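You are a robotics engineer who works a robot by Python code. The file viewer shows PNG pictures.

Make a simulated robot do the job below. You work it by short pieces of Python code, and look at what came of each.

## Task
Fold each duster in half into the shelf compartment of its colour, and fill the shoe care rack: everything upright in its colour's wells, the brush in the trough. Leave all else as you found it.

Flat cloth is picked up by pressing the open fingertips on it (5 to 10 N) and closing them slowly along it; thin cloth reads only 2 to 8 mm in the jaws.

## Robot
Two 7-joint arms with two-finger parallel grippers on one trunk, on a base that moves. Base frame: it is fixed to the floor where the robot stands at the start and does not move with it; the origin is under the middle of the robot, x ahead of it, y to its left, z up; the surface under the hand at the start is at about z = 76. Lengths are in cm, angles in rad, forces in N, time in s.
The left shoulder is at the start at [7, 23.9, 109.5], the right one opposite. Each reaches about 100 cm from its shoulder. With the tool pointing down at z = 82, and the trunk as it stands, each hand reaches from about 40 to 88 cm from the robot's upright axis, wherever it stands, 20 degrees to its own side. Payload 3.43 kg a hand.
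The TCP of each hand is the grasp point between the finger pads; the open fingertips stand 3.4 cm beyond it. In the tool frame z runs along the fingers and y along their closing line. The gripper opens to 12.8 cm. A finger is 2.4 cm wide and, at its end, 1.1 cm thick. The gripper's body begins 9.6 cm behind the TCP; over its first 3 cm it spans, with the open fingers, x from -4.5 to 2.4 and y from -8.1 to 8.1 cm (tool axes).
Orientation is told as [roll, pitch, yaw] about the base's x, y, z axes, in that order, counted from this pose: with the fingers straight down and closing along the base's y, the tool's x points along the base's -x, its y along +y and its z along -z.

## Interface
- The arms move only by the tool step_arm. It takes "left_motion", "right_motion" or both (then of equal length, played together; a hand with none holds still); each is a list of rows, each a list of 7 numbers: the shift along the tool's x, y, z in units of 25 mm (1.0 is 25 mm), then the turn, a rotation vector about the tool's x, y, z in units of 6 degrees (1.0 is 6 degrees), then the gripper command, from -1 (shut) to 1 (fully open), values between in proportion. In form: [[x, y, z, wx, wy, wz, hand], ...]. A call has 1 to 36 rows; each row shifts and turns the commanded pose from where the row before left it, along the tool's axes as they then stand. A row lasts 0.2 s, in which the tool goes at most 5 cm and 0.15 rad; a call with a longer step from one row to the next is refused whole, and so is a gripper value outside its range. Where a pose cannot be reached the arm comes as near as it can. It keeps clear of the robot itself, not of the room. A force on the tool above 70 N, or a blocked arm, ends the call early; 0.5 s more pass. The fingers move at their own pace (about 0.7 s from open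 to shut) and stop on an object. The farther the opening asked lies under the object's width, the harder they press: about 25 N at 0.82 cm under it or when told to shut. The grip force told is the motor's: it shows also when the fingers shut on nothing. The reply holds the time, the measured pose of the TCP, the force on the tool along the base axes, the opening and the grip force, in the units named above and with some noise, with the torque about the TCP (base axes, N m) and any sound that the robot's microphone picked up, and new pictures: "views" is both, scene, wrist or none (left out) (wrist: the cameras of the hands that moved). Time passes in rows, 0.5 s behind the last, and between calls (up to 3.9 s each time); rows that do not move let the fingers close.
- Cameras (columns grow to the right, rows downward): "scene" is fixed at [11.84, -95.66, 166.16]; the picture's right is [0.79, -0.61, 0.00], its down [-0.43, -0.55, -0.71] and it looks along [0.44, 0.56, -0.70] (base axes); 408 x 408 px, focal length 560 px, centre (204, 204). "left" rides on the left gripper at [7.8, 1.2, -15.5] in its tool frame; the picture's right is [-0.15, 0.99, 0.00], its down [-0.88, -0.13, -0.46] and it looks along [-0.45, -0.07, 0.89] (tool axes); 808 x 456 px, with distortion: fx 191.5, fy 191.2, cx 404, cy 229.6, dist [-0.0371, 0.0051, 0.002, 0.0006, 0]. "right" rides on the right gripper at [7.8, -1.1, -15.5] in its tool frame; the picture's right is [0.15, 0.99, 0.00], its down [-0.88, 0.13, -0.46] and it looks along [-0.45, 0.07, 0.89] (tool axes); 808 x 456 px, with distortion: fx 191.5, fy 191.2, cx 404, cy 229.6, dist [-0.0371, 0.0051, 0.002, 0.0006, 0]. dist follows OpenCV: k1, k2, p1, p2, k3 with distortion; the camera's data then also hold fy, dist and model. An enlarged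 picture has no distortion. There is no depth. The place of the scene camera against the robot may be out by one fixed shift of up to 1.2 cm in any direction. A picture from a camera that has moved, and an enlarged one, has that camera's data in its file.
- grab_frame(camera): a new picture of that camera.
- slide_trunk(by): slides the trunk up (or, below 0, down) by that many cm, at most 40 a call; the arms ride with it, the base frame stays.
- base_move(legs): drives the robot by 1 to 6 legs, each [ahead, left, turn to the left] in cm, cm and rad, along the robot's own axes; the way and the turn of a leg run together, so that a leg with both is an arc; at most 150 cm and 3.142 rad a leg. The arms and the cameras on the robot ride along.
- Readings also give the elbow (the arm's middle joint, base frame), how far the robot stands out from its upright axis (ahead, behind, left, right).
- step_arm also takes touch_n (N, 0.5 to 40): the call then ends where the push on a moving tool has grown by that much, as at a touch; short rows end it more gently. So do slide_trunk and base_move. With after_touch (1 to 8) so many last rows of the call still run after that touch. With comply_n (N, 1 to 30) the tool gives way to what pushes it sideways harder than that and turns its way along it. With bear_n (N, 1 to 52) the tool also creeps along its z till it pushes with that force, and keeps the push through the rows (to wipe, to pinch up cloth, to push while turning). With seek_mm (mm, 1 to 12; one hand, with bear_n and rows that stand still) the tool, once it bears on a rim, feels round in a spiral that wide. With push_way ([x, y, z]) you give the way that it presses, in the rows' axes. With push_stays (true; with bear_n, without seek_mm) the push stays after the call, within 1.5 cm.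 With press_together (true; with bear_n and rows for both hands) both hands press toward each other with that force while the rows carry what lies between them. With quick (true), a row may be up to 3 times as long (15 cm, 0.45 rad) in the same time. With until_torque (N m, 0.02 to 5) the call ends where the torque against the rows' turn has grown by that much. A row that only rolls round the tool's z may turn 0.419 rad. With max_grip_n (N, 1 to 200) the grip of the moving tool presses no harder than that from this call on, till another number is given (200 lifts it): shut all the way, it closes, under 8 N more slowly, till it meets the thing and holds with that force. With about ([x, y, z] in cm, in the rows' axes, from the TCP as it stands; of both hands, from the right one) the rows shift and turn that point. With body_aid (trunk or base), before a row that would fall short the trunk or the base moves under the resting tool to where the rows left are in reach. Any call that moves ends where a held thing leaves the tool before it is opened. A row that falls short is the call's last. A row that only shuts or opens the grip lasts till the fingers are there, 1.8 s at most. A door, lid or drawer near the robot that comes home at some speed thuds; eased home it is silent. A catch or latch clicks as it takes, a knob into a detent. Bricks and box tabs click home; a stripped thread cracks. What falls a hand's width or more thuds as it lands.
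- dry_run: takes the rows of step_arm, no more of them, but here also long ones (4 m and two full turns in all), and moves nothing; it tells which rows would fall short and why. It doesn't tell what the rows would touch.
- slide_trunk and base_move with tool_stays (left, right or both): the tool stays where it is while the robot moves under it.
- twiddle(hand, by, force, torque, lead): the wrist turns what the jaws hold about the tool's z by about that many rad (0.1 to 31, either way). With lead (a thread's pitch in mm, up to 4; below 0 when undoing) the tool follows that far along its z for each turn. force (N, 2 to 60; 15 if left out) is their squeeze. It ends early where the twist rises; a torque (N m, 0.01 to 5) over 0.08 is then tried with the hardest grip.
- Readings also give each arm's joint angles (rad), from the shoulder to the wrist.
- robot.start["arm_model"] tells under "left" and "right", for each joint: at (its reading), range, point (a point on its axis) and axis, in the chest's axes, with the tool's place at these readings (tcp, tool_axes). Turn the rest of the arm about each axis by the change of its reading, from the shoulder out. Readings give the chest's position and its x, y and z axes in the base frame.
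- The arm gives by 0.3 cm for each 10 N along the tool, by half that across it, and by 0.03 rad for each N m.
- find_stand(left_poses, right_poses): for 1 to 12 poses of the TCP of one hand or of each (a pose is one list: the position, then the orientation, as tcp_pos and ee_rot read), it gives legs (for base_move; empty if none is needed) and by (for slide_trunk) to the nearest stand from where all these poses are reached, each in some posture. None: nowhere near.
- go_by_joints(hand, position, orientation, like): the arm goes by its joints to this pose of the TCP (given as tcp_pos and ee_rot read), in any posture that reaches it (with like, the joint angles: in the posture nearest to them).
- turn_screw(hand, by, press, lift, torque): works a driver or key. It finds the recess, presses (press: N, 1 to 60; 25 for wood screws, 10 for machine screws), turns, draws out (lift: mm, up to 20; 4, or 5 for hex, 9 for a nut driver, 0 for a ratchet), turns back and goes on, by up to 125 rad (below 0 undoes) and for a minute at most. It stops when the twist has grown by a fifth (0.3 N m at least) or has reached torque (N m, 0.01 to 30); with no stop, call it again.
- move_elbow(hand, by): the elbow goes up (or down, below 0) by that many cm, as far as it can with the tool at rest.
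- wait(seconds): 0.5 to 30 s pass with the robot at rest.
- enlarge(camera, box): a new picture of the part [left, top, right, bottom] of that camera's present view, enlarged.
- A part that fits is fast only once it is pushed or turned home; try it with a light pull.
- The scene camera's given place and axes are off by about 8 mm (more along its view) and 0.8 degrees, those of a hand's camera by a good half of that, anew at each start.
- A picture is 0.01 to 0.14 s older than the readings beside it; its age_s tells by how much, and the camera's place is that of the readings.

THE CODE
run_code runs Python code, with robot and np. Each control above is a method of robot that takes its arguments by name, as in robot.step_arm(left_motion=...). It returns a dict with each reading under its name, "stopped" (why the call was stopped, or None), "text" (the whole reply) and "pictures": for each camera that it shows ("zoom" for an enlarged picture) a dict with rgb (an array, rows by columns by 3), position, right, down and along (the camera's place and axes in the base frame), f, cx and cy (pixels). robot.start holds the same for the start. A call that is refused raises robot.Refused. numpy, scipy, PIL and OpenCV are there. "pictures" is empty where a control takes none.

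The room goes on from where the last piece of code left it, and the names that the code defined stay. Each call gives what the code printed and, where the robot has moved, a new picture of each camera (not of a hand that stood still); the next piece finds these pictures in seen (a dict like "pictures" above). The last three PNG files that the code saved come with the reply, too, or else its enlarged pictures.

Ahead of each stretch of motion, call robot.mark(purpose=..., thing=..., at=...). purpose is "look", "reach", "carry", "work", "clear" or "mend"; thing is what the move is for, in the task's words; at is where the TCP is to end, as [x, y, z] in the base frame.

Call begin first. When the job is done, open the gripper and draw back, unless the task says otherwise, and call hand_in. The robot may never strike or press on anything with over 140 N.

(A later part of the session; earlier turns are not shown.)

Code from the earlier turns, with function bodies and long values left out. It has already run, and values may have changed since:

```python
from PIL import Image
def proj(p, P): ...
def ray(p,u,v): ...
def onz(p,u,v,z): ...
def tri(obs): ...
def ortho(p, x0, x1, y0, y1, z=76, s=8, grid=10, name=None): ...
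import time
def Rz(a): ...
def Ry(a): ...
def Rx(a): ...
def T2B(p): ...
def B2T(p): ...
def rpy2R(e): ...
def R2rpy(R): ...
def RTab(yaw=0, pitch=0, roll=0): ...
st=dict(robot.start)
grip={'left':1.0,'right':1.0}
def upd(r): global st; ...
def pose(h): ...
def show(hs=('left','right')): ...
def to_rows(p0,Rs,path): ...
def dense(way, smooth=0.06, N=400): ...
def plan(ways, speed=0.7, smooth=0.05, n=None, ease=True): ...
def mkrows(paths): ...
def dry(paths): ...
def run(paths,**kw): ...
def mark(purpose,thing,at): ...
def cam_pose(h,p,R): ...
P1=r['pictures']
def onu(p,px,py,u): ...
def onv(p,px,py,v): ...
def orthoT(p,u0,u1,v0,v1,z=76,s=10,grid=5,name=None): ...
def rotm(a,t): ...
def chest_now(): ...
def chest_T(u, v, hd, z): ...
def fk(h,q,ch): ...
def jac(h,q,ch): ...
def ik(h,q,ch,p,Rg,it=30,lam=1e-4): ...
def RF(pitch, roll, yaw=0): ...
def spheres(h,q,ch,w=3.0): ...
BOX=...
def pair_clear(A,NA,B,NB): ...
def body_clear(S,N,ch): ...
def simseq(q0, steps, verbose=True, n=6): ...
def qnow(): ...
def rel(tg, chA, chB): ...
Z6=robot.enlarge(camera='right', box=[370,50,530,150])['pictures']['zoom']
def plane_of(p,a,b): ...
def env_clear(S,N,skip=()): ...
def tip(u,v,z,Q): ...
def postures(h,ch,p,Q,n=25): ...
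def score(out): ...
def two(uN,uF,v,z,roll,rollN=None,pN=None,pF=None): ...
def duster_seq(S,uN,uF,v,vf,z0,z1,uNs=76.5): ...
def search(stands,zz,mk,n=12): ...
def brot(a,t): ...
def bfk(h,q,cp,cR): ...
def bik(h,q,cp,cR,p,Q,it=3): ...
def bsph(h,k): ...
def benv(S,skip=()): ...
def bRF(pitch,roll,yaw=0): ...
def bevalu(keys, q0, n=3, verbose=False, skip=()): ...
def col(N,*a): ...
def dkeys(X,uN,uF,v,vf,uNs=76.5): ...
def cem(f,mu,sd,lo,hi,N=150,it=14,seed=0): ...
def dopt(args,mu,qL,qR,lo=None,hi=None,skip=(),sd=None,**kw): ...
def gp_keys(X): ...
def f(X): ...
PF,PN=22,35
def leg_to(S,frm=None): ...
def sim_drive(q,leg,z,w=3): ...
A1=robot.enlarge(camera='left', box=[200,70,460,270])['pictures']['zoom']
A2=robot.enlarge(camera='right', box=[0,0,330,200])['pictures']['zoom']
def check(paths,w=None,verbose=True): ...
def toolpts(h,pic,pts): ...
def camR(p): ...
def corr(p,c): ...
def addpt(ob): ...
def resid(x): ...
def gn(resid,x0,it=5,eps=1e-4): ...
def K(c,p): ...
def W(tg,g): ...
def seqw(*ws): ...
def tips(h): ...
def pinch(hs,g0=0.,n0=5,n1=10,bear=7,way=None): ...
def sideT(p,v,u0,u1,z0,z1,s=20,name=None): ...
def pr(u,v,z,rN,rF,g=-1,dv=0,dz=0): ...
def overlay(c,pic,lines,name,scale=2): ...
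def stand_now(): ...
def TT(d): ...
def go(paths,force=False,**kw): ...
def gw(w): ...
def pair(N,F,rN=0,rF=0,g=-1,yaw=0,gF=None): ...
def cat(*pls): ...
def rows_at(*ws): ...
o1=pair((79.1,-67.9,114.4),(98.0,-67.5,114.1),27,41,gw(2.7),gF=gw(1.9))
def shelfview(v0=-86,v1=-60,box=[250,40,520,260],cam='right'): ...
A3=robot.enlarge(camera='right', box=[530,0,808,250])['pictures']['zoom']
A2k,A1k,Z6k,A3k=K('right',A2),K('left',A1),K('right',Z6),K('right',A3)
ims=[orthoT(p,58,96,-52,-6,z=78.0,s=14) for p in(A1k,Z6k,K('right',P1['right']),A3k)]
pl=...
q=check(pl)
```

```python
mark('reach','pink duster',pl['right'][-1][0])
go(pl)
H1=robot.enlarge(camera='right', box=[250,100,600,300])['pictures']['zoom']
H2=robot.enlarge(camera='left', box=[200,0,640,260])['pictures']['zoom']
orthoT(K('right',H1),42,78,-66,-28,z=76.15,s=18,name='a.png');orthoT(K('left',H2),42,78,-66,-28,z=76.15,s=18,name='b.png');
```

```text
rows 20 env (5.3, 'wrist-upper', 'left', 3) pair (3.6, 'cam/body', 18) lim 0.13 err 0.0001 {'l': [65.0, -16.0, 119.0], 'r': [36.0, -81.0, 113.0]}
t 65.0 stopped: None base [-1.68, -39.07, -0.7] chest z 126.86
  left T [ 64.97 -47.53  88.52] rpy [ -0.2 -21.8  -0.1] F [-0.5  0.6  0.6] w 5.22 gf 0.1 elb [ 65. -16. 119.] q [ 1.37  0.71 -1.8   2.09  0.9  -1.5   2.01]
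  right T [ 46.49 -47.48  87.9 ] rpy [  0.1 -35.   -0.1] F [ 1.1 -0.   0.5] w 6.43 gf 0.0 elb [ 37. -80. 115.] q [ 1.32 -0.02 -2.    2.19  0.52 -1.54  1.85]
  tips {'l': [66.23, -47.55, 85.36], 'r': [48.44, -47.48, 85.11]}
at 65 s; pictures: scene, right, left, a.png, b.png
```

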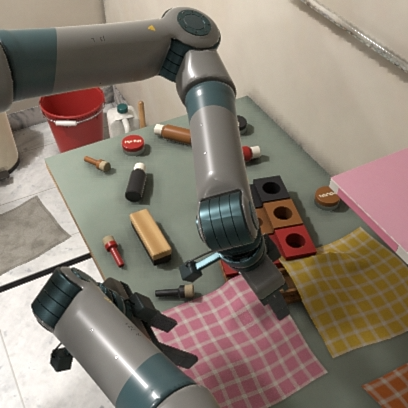

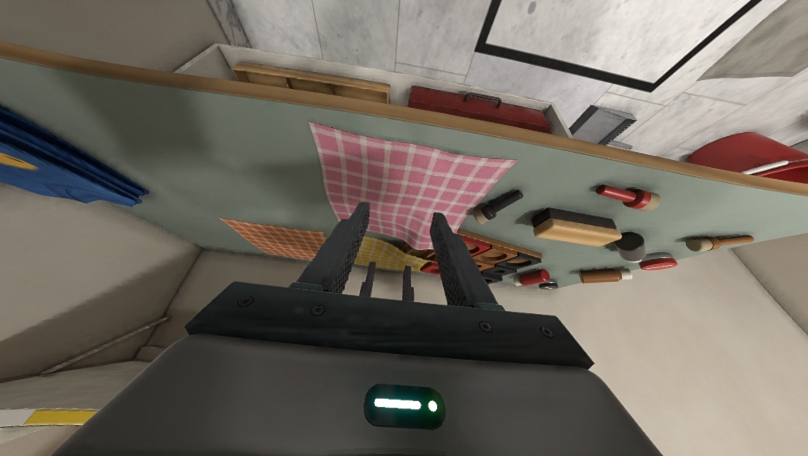

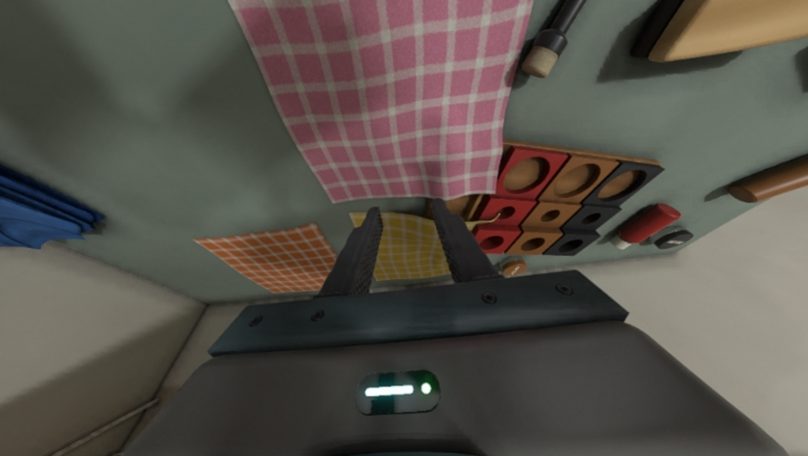

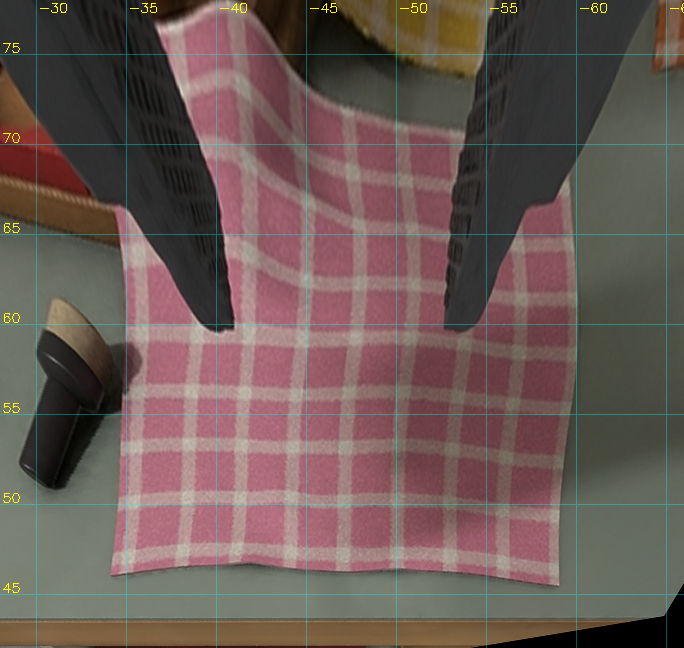

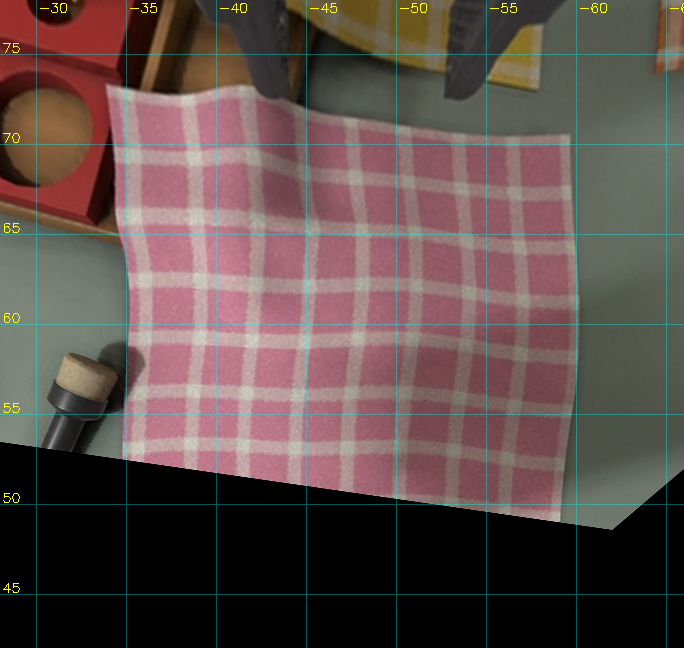

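```python
def close_steps(w):
    out=[]
    for d in(.35,.35,.4,.5): w-=d; out.append(w)
    n=max(2,int(round(w/.8))); return out+list(np.linspace(w,0,n+1)[1:])
def pinch2(wN,wF,bear=7,first='right'):
    w={'right':wN,'left':wF}; other='left' if first=='right' else 'right'
    a=close_steps(w[first]);b=close_steps(w[other])
    G={first:[w[first]]*4+a+[0]*(len(b)+2), other:[w[other]]*(4+len(a))+b+[0]*2}
    p=np.radians((PN+PF)/2)
    r=upd(robot.step_arm(bear_n=bear,push_way=[float(np.sin(p)),0,float(np.cos(p))],**{h+'_motion':[[0,0,0,0,0,0,float(max(-1,gw(x)))] for x in G[h]] for h in G}))
    grip['left']=grip['right']=-1.; show(); return r
pl=plan(seqw(pair((49.8,-46.8,77.15),(67.8,-47.4,76.85),0,0,gw(6.4),gF=gw(5.2))),speed=.35)
mark('reach','pink duster',pl['right'][-1][0]); go(pl)
assert abs(st['left_contact_force'][2])<4
mark('work','pink duster',pose('right')[0])
pinch2(6.4,5.2); print(tips('left'),tips('right'))
H1=robot.enlarge(camera='right', box=[260,140,560,300])['pictures']['zoom']
H2=robot.enlarge(camera='left', box=[200,0,640,260])['pictures']['zoom']
Image.fromarray(np.hstack([orthoT(K('right',H1),42,78,-66,-28,z=76.15,s=18),orthoT(K('left',H2),42,78,-66,-28,z=76.15,s=18)])).save('a.png');Image.fromarray(H1['rgb']).save('b.png');Image.fromarray(H2['rgb']).save('c.png')
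```

```text
rows 7 env (6.2, 'body-rack', 'left', 6) pair (3.8, 'cam/body', 0) lim 0.34 err 0.0002 {'l': [64.0, -17.0, 115.0], 'r': [35.0, -79.0, 110.0]}
t 66.9 stopped: None base [-1.68, -39.07, -0.7] chest z 126.85
  left T [ 66.52 -47.62  79.83] rpy [  0.4 -21.9  -0.3] F [-0.8 -0.1  0.1] w 5.22 gf 0.0 elb [ 64. -17. 115.] q [ 1.25  0.67 -1.85  1.92  0.77 -1.37  1.98]
  right T [ 47.99 -46.69  79.7 ] rpy [  0.1 -35.   -0.1] F [-0.3  0.4  0.4] w 6.43 gf 0.2 elb [ 35. -78. 110.] q [ 1.21 -0.04 -2.11  2.    0.39 -1.41  1.84]
  tips {'l': [67.79, -47.6, 76.68], 'r': [49.93, -46.69, 76.91]}
t 77.3 stopped: None base [-1.68, -39.07, -0.7] chest z 126.89
  left T [ 66.29 -47.6   79.81] rpy [  0.1 -22.4  -0.3] F [ 0.4 -0.   7.9] w 0.75 gf 3.2 elb [ 64. -17. 114.] q [ 1.23  0.68 -1.84  1.92  0.75 -1.37  1.98]
  right T [ 47.85 -46.61  79.61] rpy [ -0.1 -35.3  -0. ] F [ 0.3 -0.4  6.3] w 0.27 gf 20.1 elb [ 35. -79. 110.] q [ 1.2  -0.04 -2.11  2.    0.38 -1.41  1.83]
[ 67.58885468 -47.60049402  76.6666097 ] [ 49.81494655 -46.61325745  76.83493472]
at 77 s; pictures: scene, right, left, a.png, b.png, c.png
```

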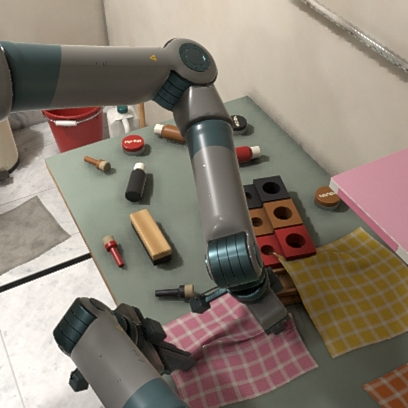

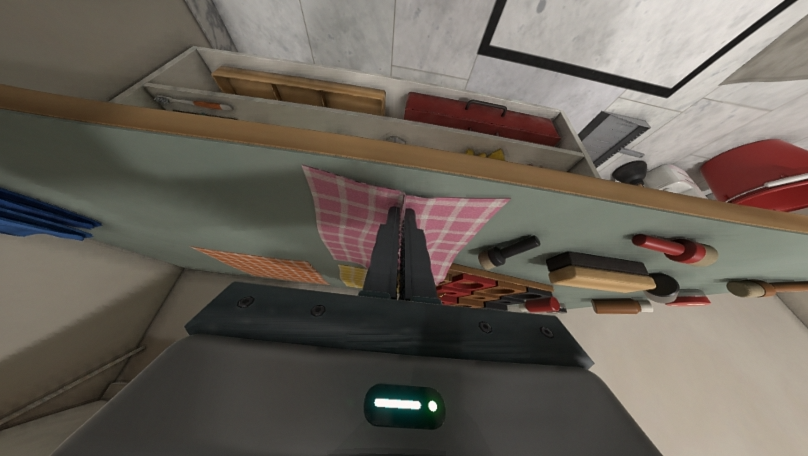

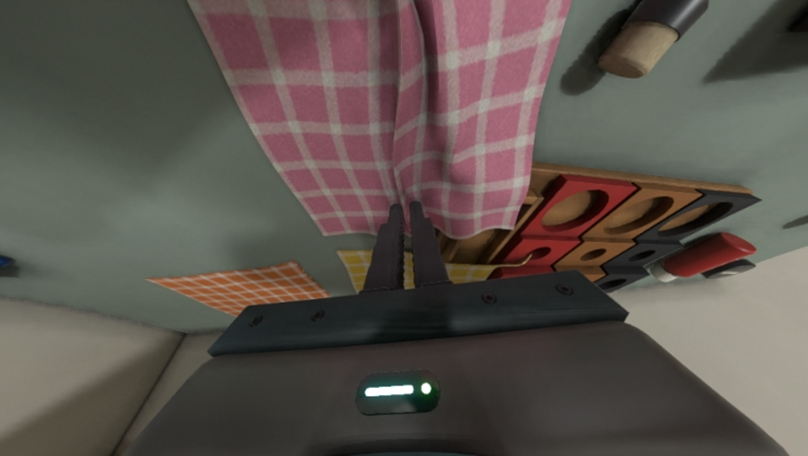

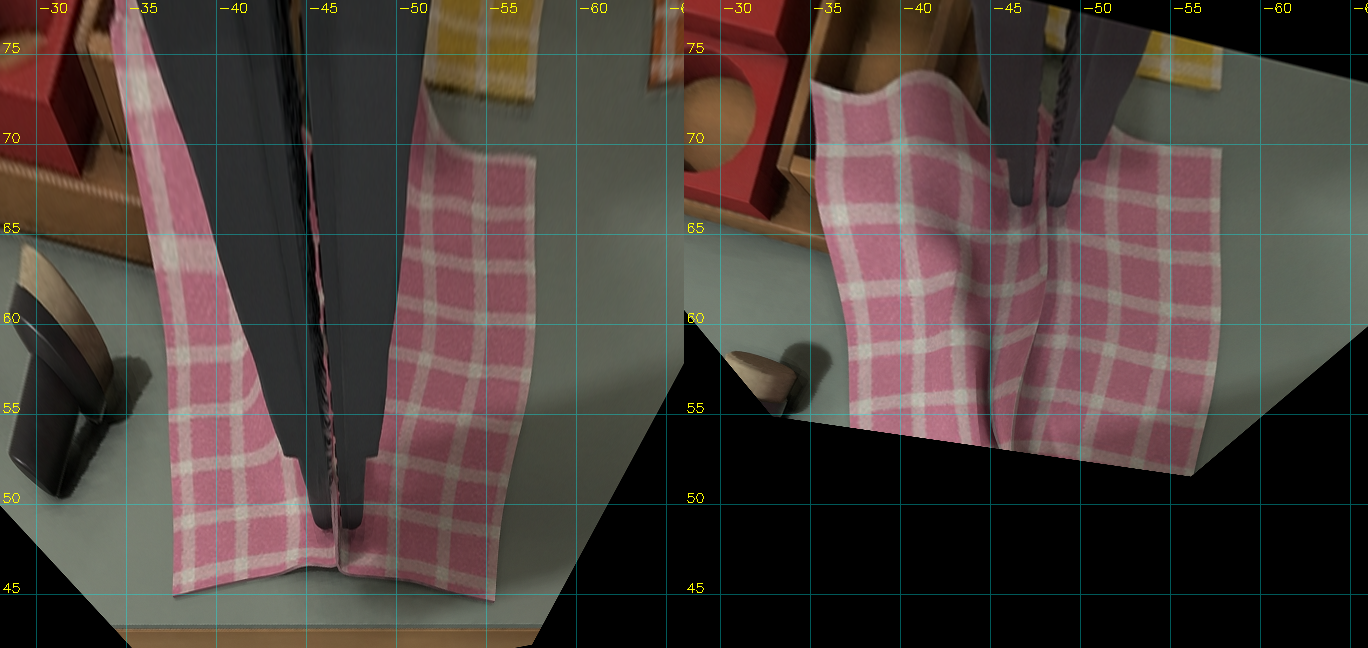

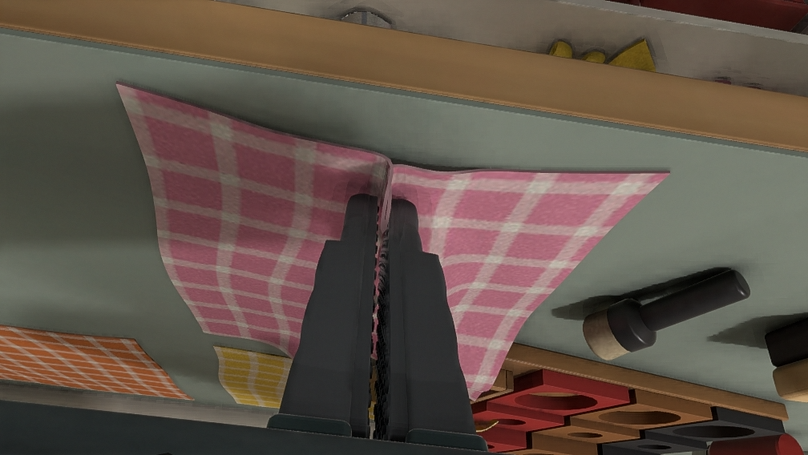

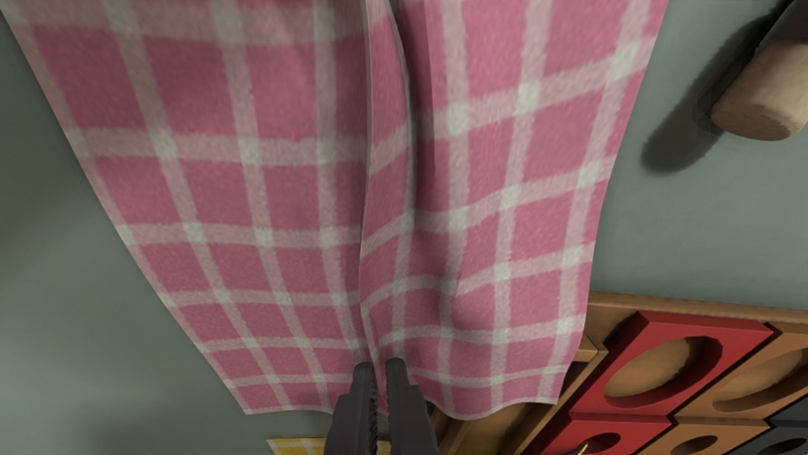

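```python
r=robot.grab_frame(camera='left'); print(r['text'][:300], r.keys())
r=upd(robot.wait(seconds=0.5)); show()
H2=robot.enlarge(camera='left', box=[350,150,470,260])['pictures']['zoom']
```

```text
taken dict_keys(['stopped', 'text', 'taken', 'pictures'])
t 77.8 stopped: None base [-1.68, -39.07, -0.7] chest z 126.9
  left T [ 66.29 -47.6   79.81] rpy [ -0.  -22.4  -0.3] F [ 0.5 -0.2  8.9] w 0.75 gf 2.5 elb [ 64. -17. 114.] q [ 1.23  0.68 -1.84  1.92  0.75 -1.37  1.98]
  right T [ 47.84 -46.61  79.61] rpy [ -0.1 -35.3  -0. ] F [-0.3  0.4  7.1] w 0.27 gf 19.8 elb [ 35. -79. 110.] q [ 1.2  -0.04 -2.11  2.    0.38 -1.41  1.83]
at 78 s; pictures: scene, 088_zoom.png
```

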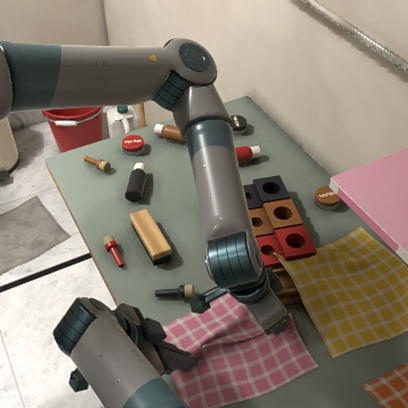

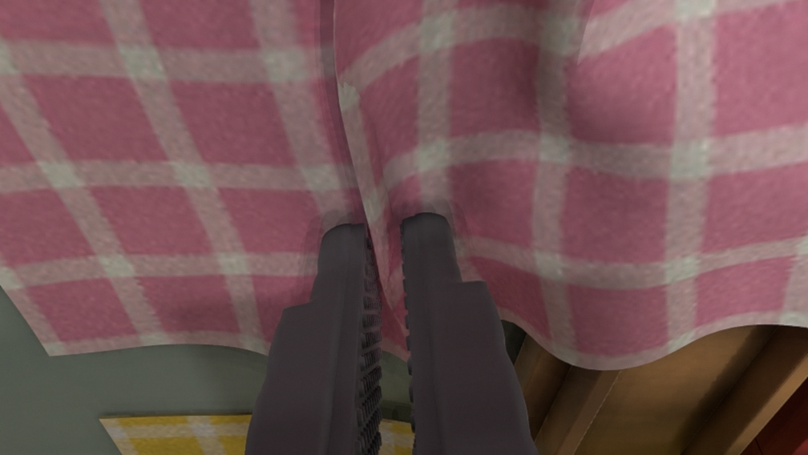

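```python
tl,tr=tips('left'),tips('right')
def here(dz=0,g=-1): return {h:(pose(h)[0]+[0,0,dz],pose(h)[1],g) for h in('left','right')}
mark('work','pink duster',tip(48,-50,92,RF(PN,5))[0])
go(rows_at(here(.35),here(.35),here(.35)))
assert st['left_gripper_force']>15 and st['right_gripper_force']>15
D=17.8
def pr(u,v,z,rN,rF,g=-1,dv=0,dz=0,gF=None): return pair((u,v,z),(u+D,v+dv,z+dz),rN,rF,g,gF=gF)
pl=plan(seqw(pr(49.8,-47.6,83,0,0,dv=-.7),pr(48.8,-51,93,4,12),pr(48,-58,109,10,40),pr(49,-63,125.6,12,64)),speed=.5)
mark('carry','pink duster',pl['right'][-1][0]); go(pl)
H1=robot.enlarge(camera='right', box=[310,110,500,270])['pictures']['zoom']
```

```text
rows 3 env (6.4, 'body-rack', 'left', 0) pair (3.5, 'cam/body', 0) lim 0.37 err 0.0000 {'l': [64.0, -17.0, 114.0], 'r': [35.0, -79.0, 110.0]}
t 78.7 stopped: None base [-1.67, -39.07, -0.7] chest z 126.81
  left T [ 66.47 -47.45  79.83] rpy [  0.4 -22.1  -0.1] F [0.7 0.8 0.5] w 0.24 gf 21.0 elb [ 64. -17. 114.] q [ 1.23  0.68 -1.84  1.92  0.76 -1.38  1.98]
  right T [ 47.85 -46.64  79.65] rpy [ -0. -35.   0.] F [ 0.3 -0.4  0. ] w 0.27 gf 20.0 elb [ 35. -79. 110.] q [ 1.2  -0.04 -2.1   2.    0.38 -1.42  1.83]
  tips {'l': [67.75, -47.43, 76.68], 'r': [49.79, -46.64, 76.86]}
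rows 23 env (6.4, 'body-shelf', 'left', 8) pair (3.6, 'cam/body', 2) lim 0.10 err 0.0001 {'l': [65.0, -9.0, 127.0], 'r': [25.0, -91.0, 146.0]}
t 83.9 stopped: None base [-1.68, -39.07, -0.7] chest z 126.86
  left T [ 65.62 -60.1  126.75] rpy [-65.8  -9.4  19.9] F [ 0.2 -0.1 -1. ] w 0.24 gf 21.0 elb [ 64.  -9. 128.] q [ 1.55  0.9  -1.23  2.26  0.92 -1.    2.3 ]
  right T [ 47.13 -62.57 128.31] rpy [-14.6 -34.3   8.3] F [-0.1 -0.  -0.5] w 0.27 gf 20.2 elb [ 25. -91. 146.] q [ 2.04  0.35 -1.38  2.25  1.48 -1.64  1.33]
  tips {'l': [66.89, -62.94, 125.38], 'r': [49.09, -63.14, 125.59]}
at 84 s; pictures: scene, right, left, 094_zoom.png
```

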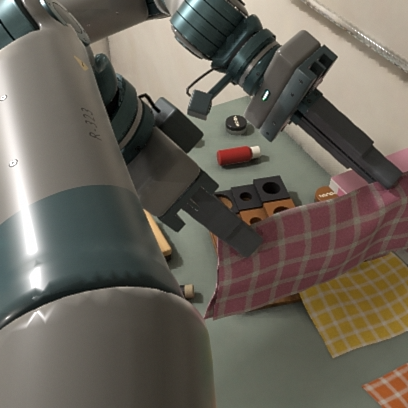

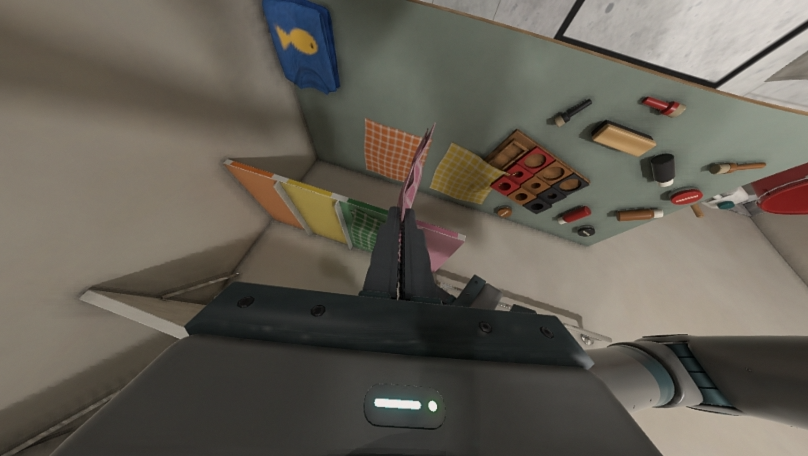

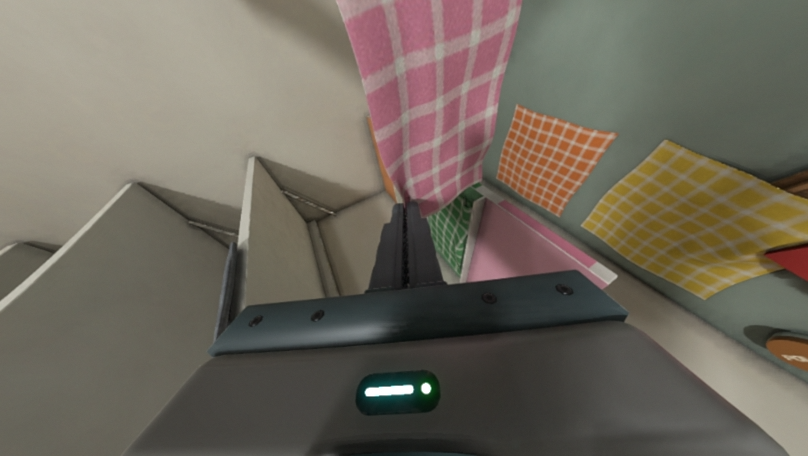

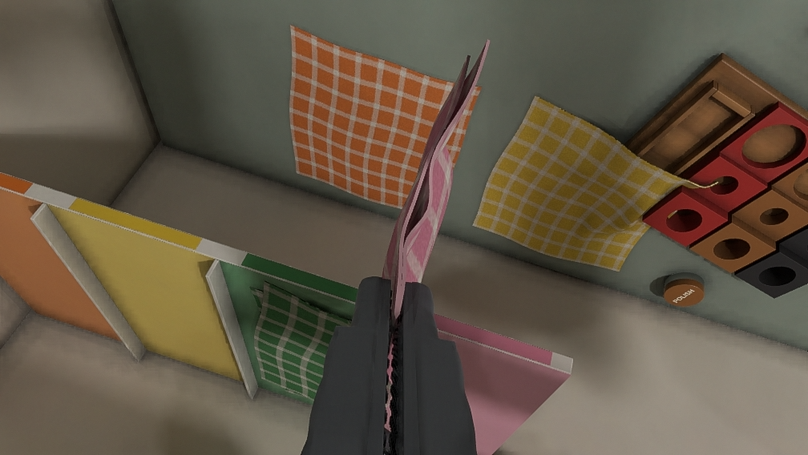

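```python
pl1=plan(seqw(pr(62,-63.3,125,12,65),pr(77.8,-63.5,124.3,14,65)),speed=.55)
mark('carry','pink duster',tip(77.8,-53,113.8,RF(PN,25))[0])
r=go(pl1)
pl2=plan(seqw(pr(77.8,-62.3,121.8,16,60),pr(77.8,-57,117,22,44),pr(77.9,-53,113.7,27,30,dv=.5,dz=-.1)),speed=.25)
go(pl2)
shelfview(-70,-44,[280,60,540,280]);
```

```text
rows 13 env (3.1, 'body-strut2', 'left', 12) pair (7.4, 'cam/body', 11) lim 0.28 err 0.0000 {'l': [66.0, -15.0, 126.0], 'r': [36.0, -79.0, 140.0]}
t 87.5 stopped: None base [-1.68, -39.07, -0.7] chest z 126.79
  left T [ 94.32 -60.67 125.81] rpy [-66.6  -9.3  20.1] F [ 0.5  0.6 -0.4] w 0.24 gf 20.8 elb [ 66. -14. 127.] q [ 1.53  0.76 -1.24  1.29  1.62 -0.69  1.22]
  right T [ 75.97 -62.67 126.77] rpy [-17.  -33.5   9.5] F [-0.1  0.7 -0.2] w 0.27 gf 20.1 elb [ 36. -79. 141.] q [ 1.9  -0.03 -1.52  1.26  1.28 -1.42  0.72]
  tips {'l': [95.6, -63.53, 124.48], 'r': [77.9, -63.35, 124.06]}
rows 19 env (1.7, 'finger-rail', 'left', 18) pair (4.0, 'cam/body', 17) lim 0.11 err 0.0001 {'l': [66.0, -13.0, 129.0], 'r': [41.0, -69.0, 136.0]}
t 92.8 stopped: None base [-1.68, -39.07, -0.7] chest z 126.88
  left T [ 94.4  -50.85 116.33] rpy [-31.7 -18.6  11.4] F [-1.2  0.6 -0.2] w 0.22 gf 20.8 elb [ 65. -13. 130.] q [ 1.64  0.79 -1.44  1.3   1.48 -1.13  1.15]
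  right T [ 75.85 -51.92 116.07] rpy [-31.9 -31.   17.4] F [ 0.7  0.8 -0.2] w 0.25 gf 20.5 elb [ 40. -69. 136.] q [ 1.82 -0.29 -1.7   1.25  1.1  -1.48  0.92]
  tips {'l': [95.66, -52.42, 113.59], 'r': [77.8, -53.18, 113.59]}
at 93 s; pictures: scene, right, left, a.png, b.png
```

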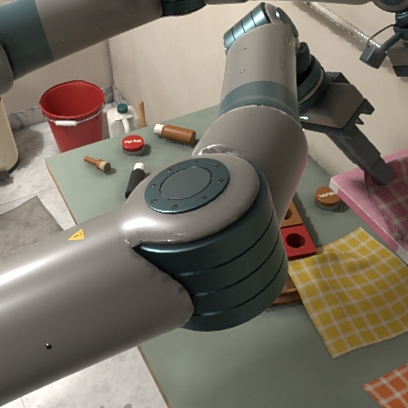

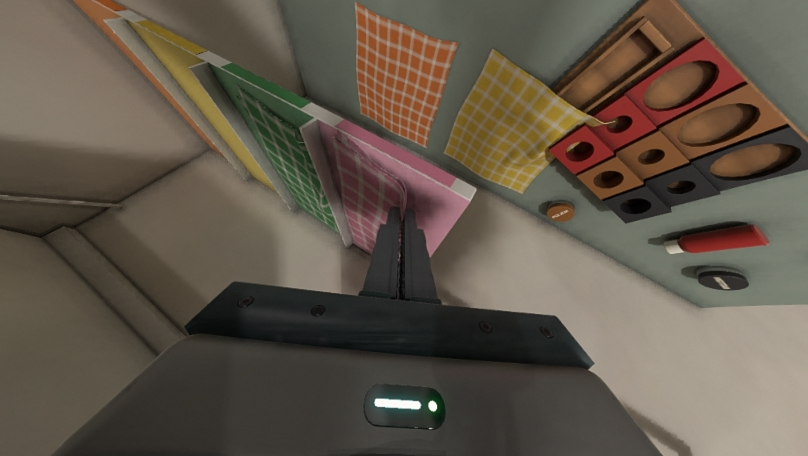

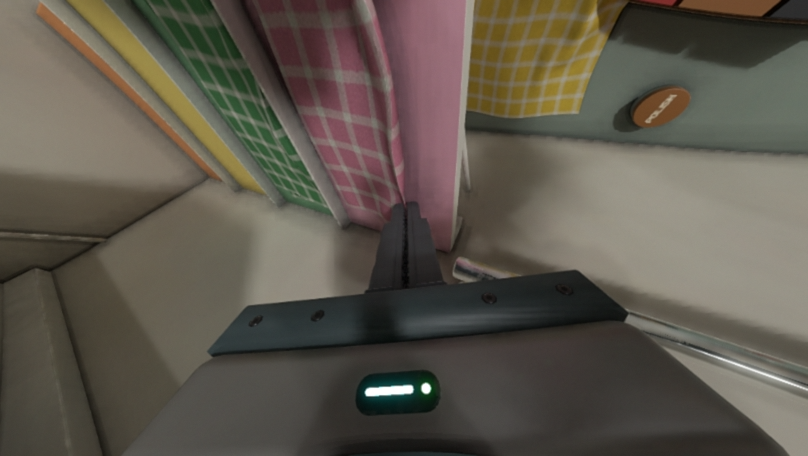

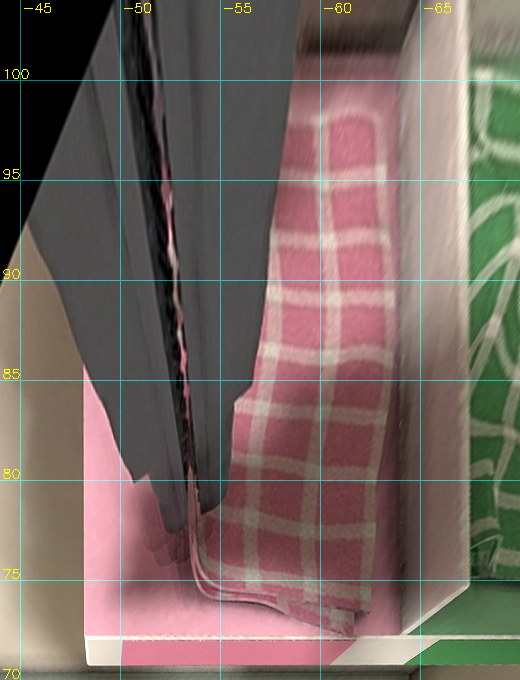

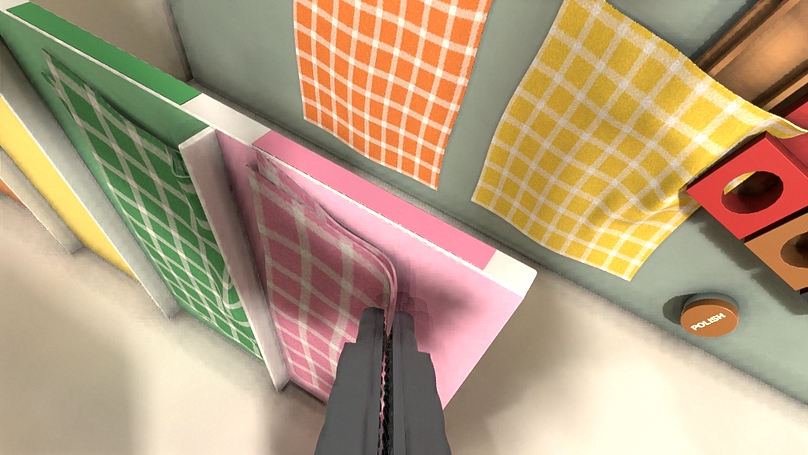

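```python
N0=np.array([79.2,-52.5,113.6]);F0=np.array([96.9,-51.9,113.5])
pl=plan(seqw(pair(N0,F0,27,20)),n=4); go(pl)
gN,gF_=gw(2.0),gw(1.6)
o1=pair(N0+[0,0,.3],F0+[-.1,0,.2],27,20,gN,gF=gF_)
pl=rows_at(o1,o1,o1,pair(N0+[-.4,.4,1.2],F0+[-.6,.2,1.1],27,21,gN,gF=gF_),pair(N0+[-1.1,.9,2.4],F0+[-1.5,.5,2.2],26,24,gN,gF=gF_),pair(N0+[-2.1,1.3,3.7],F0+[-2.9,.8,3.4],25,29,gN,gF=gF_),pair(N0+[-3.8,1.4,4.8],F0+[-4.9,.9,4.3],23,34,gN,gF=gF_),pair(N0+[-5.6,1.2,5.4],F0+[-6.6,.8,4.8],21,38,gN,gF=gF_))
mark('clear','pink duster',pl['right'][-1][0]); go(pl)
shelfview(-84,-44,[230,40,540,280]);
```

```text
rows 4 env (1.3, 'finger-rail', 'left', 2) pair (3.5, 'cam/body', 3) lim 0.08 err 0.0002 {'l': [66.0, -17.0, 131.0], 'r': [41.0, -67.0, 136.0]}
t 94.1 stopped: None base [-1.68, -39.07, -0.7] chest z 127.11
  left T [ 95.44 -50.84 116.32] rpy [-21.5 -20.9   8. ] F [ 0.4  0.6 -1.3] w 0.22 gf 20.8 elb [ 66. -17. 132.] q [ 1.7   0.7  -1.51  1.19  1.44 -1.24  1.1 ]
  right T [ 77.13 -51.18 116.42] rpy [-31.8 -30.7  18. ] F [-0.3 -0.1 -1. ] w 0.25 gf 19.9 elb [ 41. -68. 136.] q [ 1.81 -0.32 -1.7   1.18  1.1  -1.46  0.87]
  tips {'l': [96.73, -51.92, 113.37], 'r': [79.09, -52.43, 113.94]}
rows 8 env (0.7, 'finger-rail', 'left', 0) pair (3.0, 'cam/body', 5) lim 0.08 err 0.0001 {'l': [64.0, -7.0, 130.0], 'r': [40.0, -72.0, 140.0]}
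t 96.3 stopped: None base [-1.68, -39.07, -0.7] chest z 126.84
  left T [ 89.12 -49.12 120.94] rpy [-40.3 -17.1  14.1] F [ 0.1 -0.4  0.5] w 1.62 gf 0.0 elb [ 63.  -7. 130.] q [ 1.67  0.94 -1.41  1.56  1.49 -1.06  1.31]
  right T [ 71.85 -50.28 121.55] rpy [-25.3 -32.3  14.1] F [ 0.2  0.2 -0.7] w 1.98 gf 0.1 elb [ 39. -71. 140.] q [ 1.9  -0.22 -1.59  1.4   1.19 -1.53  0.99]
  tips {'l': [90.4, -51.07, 118.46], 'r': [73.8, -51.29, 118.95]}
at 96 s; pictures: scene, right, left, a.png, b.png
```

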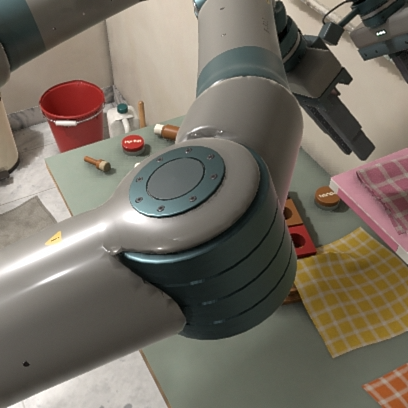

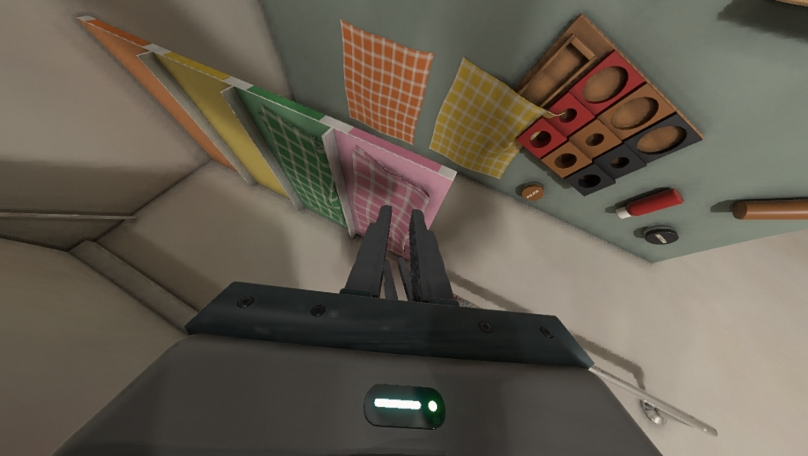

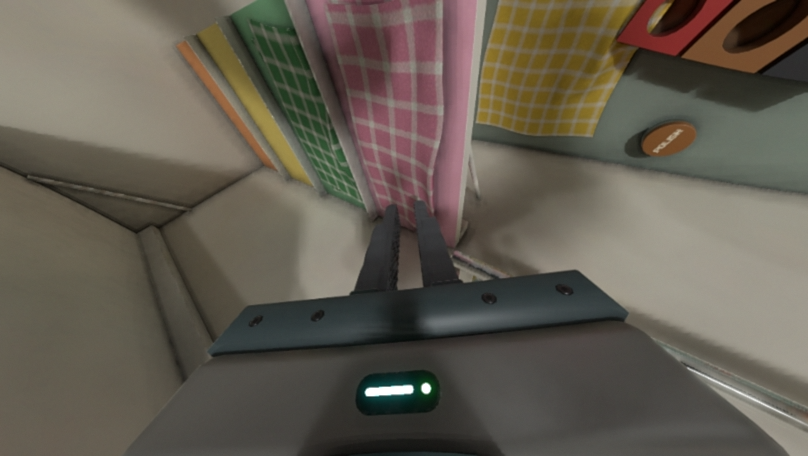

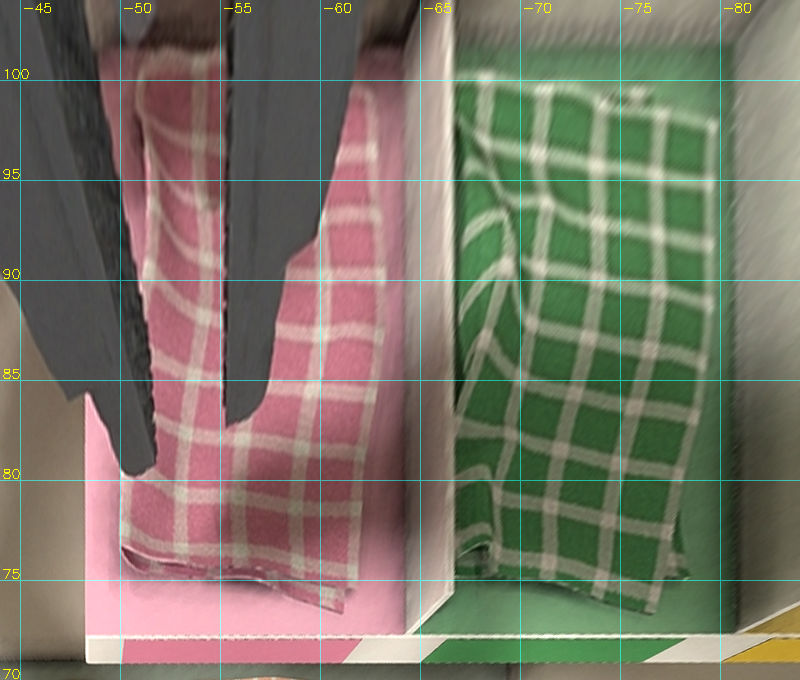

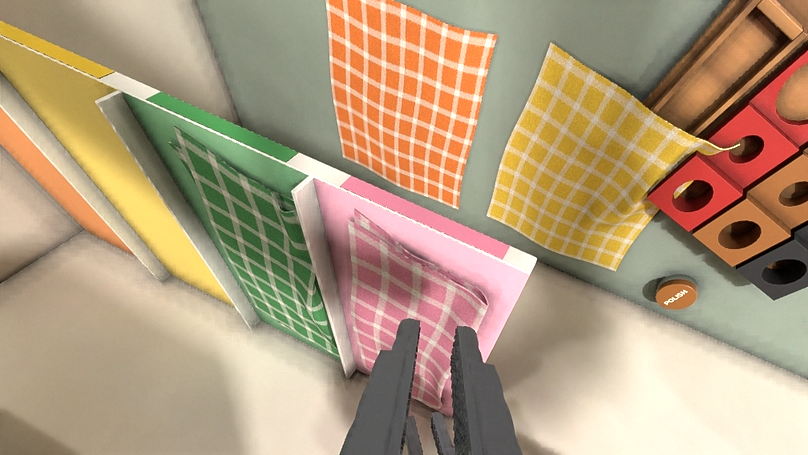

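```python
P5=dict(seen)
def okeys(X,uN=78.0,uF=96.8,v=-77.1,vin=-111.3,vl=-102.5,start=True):
    N=len(X); su,sv,hd,z0,z1,pF,pN,rFi,rNi,rFl,rNl,rFo,rNo=X[:,:13].T; d=uF-uN
    s0=col(N,su,sv,hd,z0);s1=col(N,su,sv,hd,z1)
    def tw(a,v,z,rF,rN): return {'left':col(N,a+d,v,z,pF,rF,0),'right':col(N,a,v,z,pN,rN,0)}
    K_=[('pre',s0,tw(56,v,83,rFo*.4,rNo*.4)),('over',s0,tw(uN-4,v,80,rFo*.2,rNo*.2)),('pinch',s0,tw(uN,v,76.7,0,0)),('raise',s0,tw(uN-6,v-2,85,rFo,rNo)),('out',s0,tw(67-d,v-8,88,rFo,rNo)),
        ('lift',s0,tw(67-d,(v-8+vin+5)/2,124.5-(z1-z0),(rFo+rFi)/2,(rNo+rNi)/2)),('front',s1,tw(67-d,vin+5,124.8,rFi,rNi)),('in',s1,tw(79,vin,124,rFi,rNi)),('lay',s1,tw(79,vl,113.8,rFl,rNl)),
        ('up',s1,tw(74,vl+2,119,rFl+8,rNl)),('back',s1,tw(67-d,vl+8,120,rFl+8,rNl))]
    return K_
def f(X):
    c,qs,_=bevalu(okeys(X),{'left':X[:,13:20],'right':X[:,20:27]},skip=()); X=X.copy();X[:,13:20]=qs['left'];X[:,20:27]=qs['right']
    return c+.02*((X[:,5]-22)**2+(X[:,6]-30)**2)+.004*((X[:,[9,10]]-36)**2).sum(1),X
t0=time.time()
b=cem(f,np.r_[[14,-56,-42,112,132,28,37,66,42,40,30,45,20],[1.3,.6,-1.2,1.7,.8,-1.6,1.6],[1.5,.1,-1.8,1.8,.9,-1.1,1.]],np.r_[[6,7,8,6,6,3,3,4,6,6,8,8,10],[.3]*14],np.r_[[-15,-75,-65,95,110,18,20,30,20,15,15,10,-10],[-3]*14],np.r_[[28,-20,20,143,143,33,40,72,60,45,45,60,50],[3]*14],it=28)
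XO=b[1]; print(b[0],XO[:13].round(0),XO[13:].round(2)); bevalu(okeys(XO[None]),{'left':XO[None,13:20],'right':XO[None,20:27]},verbose=True); print(time.time()-t0)
```

```text
228.36992409572787 [ 11. -42. -51. 113. 139.  33.  40.  72.  49.  43.  25.  51.   6.] [ 1.04  0.74 -1.12  2.05  0.58 -1.77  2.03  1.67  0.23 -1.96  2.07  0.74
 -0.92  1.31]
pre    | l 5.8 fore-shelf lim 0.24 b 22 e 0.000 elb [ 73. -39.  97.] | r 8.5 upper-rwall lim 0.44 b 17 e 0.000 elb [  18. -100.  116.] | pair 4.3 cam/finger
over   | l 1.1 wrist-shelf lim 0.34 b 23 e 0.000 elb [ 74. -40. 100.] | r 10.8 upper-rwall lim 0.30 b 14 e 0.000 elb [ 29. -91. 114.] | pair 3.6 cam/body
pinch  | l 2.8 wrist-shelf lim 0.52 b 21 e 0.000 elb [ 73. -45. 100.] | r 7.9 cam-table lim 0.20 b 13 e 0.000 elb [ 31. -88. 110.] | pair 3.1 cam/body
raise  | l 3.1 wrist-shelf lim 0.66 b 23 e 0.000 elb [ 73. -28.  97.] | r 10.6 wrist-shelf lim 0.26 b 13 e 0.000 elb [ 27. -92. 119.] | pair 4.2 cam/body
out    | l 3.3 upper-rack lim 0.31 b 20 e 0.000 elb [ 70. -41.  91.] | r 5.4 upper-rwall lim 0.28 b 15 e 0.000 elb [   7. -103.  123.] | pair 5.2 cam/finger
lift   | l 4.3 upper-rack lim 0.36 b 18 e 0.000 elb [ 68. -50.  94.] | r 6.2 upper-rwall lim 0.29 b 18 e 0.000 elb [   4. -100.  132.] | pair 4.7 cam/finger
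front  | l 0.7 upper-shelf lim 0.56 b 16 e 0.000 elb [ 64. -56. 119.] | r 7.0 upper-rwall lim 0.30 b 18 e 0.000 elb [   4. -101.  156.] | pair 4.4 cam/finger
in     | l 5.1 upper-shelf lim 0.12 b 17 e 0.005 elb [ 65. -61. 132.] | r 4.7 body-rwall lim 0.25 b 13 e 0.000 elb [ 30. -89. 146.] | pair 4.4 cam/finger
lay    | l 3.4 body-shelf lim 0.27 b 18 e 0.000 elb [ 68. -57. 131.] | r 5.9 body-rwall lim 0.26 b 13 e 0.000 elb [ 29. -90. 142.] | pair 4.3 cam/finger
up     | l 4.6 body-shelf lim 0.55 b 19 e 0.000 elb [ 72. -50. 130.] | r 8.7 body-shelf lim 0.32 b 14 e 0.000 elb [ 25. -93. 150.] | pair 4.4 cam/finger
back   | l 6.4 wrist-upper lim 0.45 b 20 e 0.000 elb [ 71. -50. 127.] | r 8.0 upper-rwall lim 0.31 b 15 e 0.000 elb [   7. -100.  157.] | pair 4.4 cam/finger
51.4429452419281
at 96 s; pictures: none, as the robot has not moved
```

```python
def okeys(X,uN=78.0,uF=96.8,v=-77.1,vin=-111.3,vl=-102.5):
    N=len(X); su,sv,hd,z0,z1,pF,pN,rFi,rNi,rFl,rNl,rFo,rNo,su1,sv1,hd1,vo=X[:,:17].T; d=uF-uN
    s0=col(N,su,sv,hd,z0);s01=col(N,su,sv,hd,z1);s1=col(N,su1,sv1,hd1,z1)
    def tw(a,v,z,rF,rN): return {'left':col(N,a+d,v,z,pF,rF,0),'right':col(N,a,v,z,pN,rN,0)}
    return [('pre',s0,tw(56,v,81,rFo*.4,rNo*.4)),('over',s0,tw(uN-3,v,78.8,rFo*.25,rNo*.25)),('pinch',s0,tw(uN,v,76.7,0,0)),('raise',s0,tw(uN-6,v-2,85,rFo,rNo)),('out',s0,tw(67-d,vo,88,rFo,rNo)),
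        ('lift',s0,tw(67-d,vo,124.5-(z1-z0),(rFo+rFi)/2,(rNo+rNi)/2)),('front',s01,tw(67-d,vo,124.8,(rFo+rFi)/2,(rNo+rNi)/2)),('drive',s1,tw(67-d,vin+8,124.8,rFi,rNi)),('in',s1,tw(79,vin,124,rFi,rNi)),('lay',s1,tw(79,vl,113.8,rFl,rNl)),
        ('up',s1,tw(74,vl+2,119,rFl+8,rNl)),('back',s1,tw(67-d,vl+10,120,rFl+8,rNl))]
def f(X):
    c,qs,_=bevalu(okeys(X),{'left':X[:,17:24],'right':X[:,24:31]},n=2); X=X.copy();X[:,17:24]=qs['left'];X[:,24:31]=qs['right']
    return c+.02*((X[:,5]-22)**2+(X[:,6]-30)**2)+.004*((X[:,[9,10]]-36)**2).sum(1),X
t0=time.time()
for seed,mu in enumerate([[14,-56,-30,112,136,29,38,68,45,40,30,45,15,14,-54,-45,-82],[12,-48,-40,112,140,29,38,68,45,40,30,45,15,18,-56,-42,-82]]):
    b=cem(f,np.r_[mu,XO[13:]],np.r_[[5,6,8,6,5,3,3,4,6,6,8,8,10,5,6,7,4],[.3]*14],np.r_[[-15,-75,-65,95,110,18,20,30,20,15,15,10,-10,-15,-75,-65,-95],[-3]*14],np.r_[[28,-20,20,143,145,33,40,72,60,45,45,60,50,28,-20,20,-70],[3]*14],it=30,seed=seed,N=160)
    XO2=b[1]; globals()['XO2_%d'%seed]=XO2; print(b[0],XO2[:17].round(0),XO2[17:].round(2)); bevalu(okeys(XO2[None]),{'left':XO2[None,17:24],'right':XO2[None,24:31]},verbose=True); print(time.time()-t0)
```

```text
50.50193073001302 [  4. -42. -42.  98. 127.  33.  40.  64.  44.  40.  20.  52.   2.  14.
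 -43. -53. -79.] [ 1.57  0.64 -1.46  1.78  0.94 -1.54  1.96  1.92  0.32 -1.89  1.99  1.13
 -0.88  1.18]
pre    | l 7.9 fore-shelf lim 0.47 b 22 e 0.000 elb [ 67. -36.  98.] | r 9.5 upper-rwall lim 0.53 b 17 e 0.000 elb [ 15. -99. 111.] | pair 4.4 cam/finger
over   | l 2.8 wrist-shelf lim 0.55 b 21 e 0.000 elb [ 66. -41.  98.] | r 10.0 cam-table lim 0.37 b 14 e 0.000 elb [ 27. -89. 106.] | pair 4.0 cam/body
pinch  | l 3.8 wrist-shelf lim 0.26 b 18 e 0.000 elb [ 62. -50.  99.] | r 7.9 cam-table lim 0.30 b 13 e 0.000 elb [ 29. -87. 103.] | pair 3.1 cam/body
raise  | l 3.2 wrist-shelf lim 0.70 b 21 e 0.000 elb [ 67. -29.  94.] | r 10.7 cam-table lim 0.35 b 14 e 0.000 elb [ 24. -91. 110.] | pair 4.4 cam/finger
out    | l 4.5 wrist-shelf lim 0.34 b 23 e 0.000 elb [ 67. -31.  95.] | r 8.4 upper-rwall lim 0.33 b 15 e 0.000 elb [   7. -100.  118.] | pair 5.6 cam/finger
lift   | l 8.1 upper-rack lim 0.33 b 23 e 0.000 elb [ 68. -31.  97.] | r 10.5 upper-rwall lim 0.33 b 13 e 0.000 elb [  9. -93. 126.] | pair 4.8 cam/finger
front  | l 7.5 fore-shelf lim 0.34 b 23 e 0.000 elb [ 68. -31. 127.] | r 15.3 upper-rwall lim 0.33 b 13 e 0.000 elb [  9. -93. 155.] | pair 4.8 cam/finger
drive  | l 7.9 upper-shelf lim 0.41 b 19 e 0.000 elb [ 73. -58. 126.] | r 9.7 upper-rwall lim 0.30 b 15 e 0.000 elb [  0. -99. 151.] | pair 4.4 cam/finger
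in     | l 5.7 wrist-upper lim 0.39 b 18 e 0.000 elb [ 71. -60. 128.] | r 3.6 body-rwall lim 0.34 b 13 e 0.000 elb [ 28. -91. 142.] | pair 4.4 cam/finger
lay    | l 4.1 body-shelf lim 0.48 b 19 e 0.000 elb [ 74. -56. 127.] | r 4.8 body-rwall lim 0.35 b 13 e 0.000 elb [ 28. -93. 137.] | pair 4.4 cam/finger
up     | l 5.3 body-shelf lim 0.73 b 20 e 0.000 elb [ 77. -50. 128.] | r 7.7 body-rwall lim 0.42 b 14 e 0.000 elb [ 23. -95. 143.] | pair 4.4 cam/finger
back   | l 5.5 wrist-upper lim 0.32 b 21 e 0.000 elb [ 76. -52. 129.] | r 10.1 upper-rwall lim 0.29 b 15 e 0.000 elb [  2. -98. 151.] | pair 4.5 cam/finger
41.782201051712036
57.0925758573476 [  5. -38. -47. 102. 132.  33.  40.  64.  47.  41.  23.  51.  -9.  17.
 -38. -55. -77.] [ 1.43  0.63 -1.37  1.76  0.83 -1.6   1.97  1.73  0.38 -1.8   1.91  1.13
 -0.84  0.97]
pre    | l 7.6 fore-shelf lim 0.41 b 22 e 0.000 elb [ 69. -37.  98.] | r 11.2 upper-rwall lim 0.60 b 19 e 0.000 elb [ 11. -97. 108.] | pair 4.4 cam/finger
over   | l 2.8 wrist-shelf lim 0.50 b 21 e 0.000 elb [ 68. -40.  99.] | r 10.0 cam-table lim 0.37 b 14 e 0.000 elb [ 25. -87. 105.] | pair 4.2 cam/body
pinch  | l 3.8 wrist-shelf lim 0.26 b 18 e 0.000 elb [ 64. -49. 100.] | r 7.9 cam-table lim 0.27 b 13 e 0.000 elb [ 28. -83. 103.] | pair 3.1 cam/body
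raise  | l 3.1 wrist-shelf lim 0.71 b 21 e 0.000 elb [ 70. -29.  95.] | r 10.6 cam-table lim 0.35 b 14 e 0.000 elb [ 22. -90. 107.] | pair 4.4 cam/finger
out    | l 4.1 wrist-shelf lim 0.34 b 23 e 0.000 elb [ 69. -32.  94.] | r 9.1 upper-rwall lim 0.41 b 17 e 0.000 elb [  3. -99. 113.] | pair 6.2 cam/finger
lift   | l 7.5 upper-rack lim 0.31 b 23 e 0.000 elb [ 70. -31.  97.] | r 10.6 upper-rwall lim 0.33 b 16 e 0.000 elb [  7. -94. 123.] | pair 4.9 cam/finger
front  | l 6.5 fore-shelf lim 0.31 b 23 e 0.000 elb [ 70. -31. 126.] | r 14.8 upper-rwall lim 0.33 b 16 e 0.000 elb [  7. -93. 153.] | pair 4.9 cam/finger
drive  | l 7.0 upper-shelf lim 0.41 b 18 e 0.000 elb [ 73. -58. 125.] | r 11.2 upper-rwall lim 0.30 b 18 e 0.000 elb [ -0. -97. 148.] | pair 4.3 cam/finger
in     | l 5.5 wrist-upper lim 0.34 b 18 e 0.000 elb [ 72. -59. 130.] | r 4.2 body-rwall lim 0.37 b 14 e 0.000 elb [ 29. -89. 142.] | pair 4.3 cam/finger
lay    | l 3.9 body-shelf lim 0.45 b 19 e 0.000 elb [ 76. -55. 128.] | r 5.4 body-rwall lim 0.38 b 14 e 0.000 elb [ 28. -90. 138.] | pair 4.3 cam/finger
up     | l 5.1 body-shelf lim 0.71 b 20 e 0.000 elb [ 78. -50. 128.] | r 8.4 body-rwall lim 0.45 b 15 e 0.000 elb [ 23. -93. 143.] | pair 4.4 cam/finger
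back   | l 5.7 wrist-upper lim 0.25 b 20 e 0.000 elb [ 77. -53. 127.] | r 11.3 upper-rwall lim 0.29 b 17 e 0.000 elb [  1. -97. 149.] | pair 4.4 cam/finger
83.41649651527405
at 96 s; pictures: none, as the robot has not moved
```

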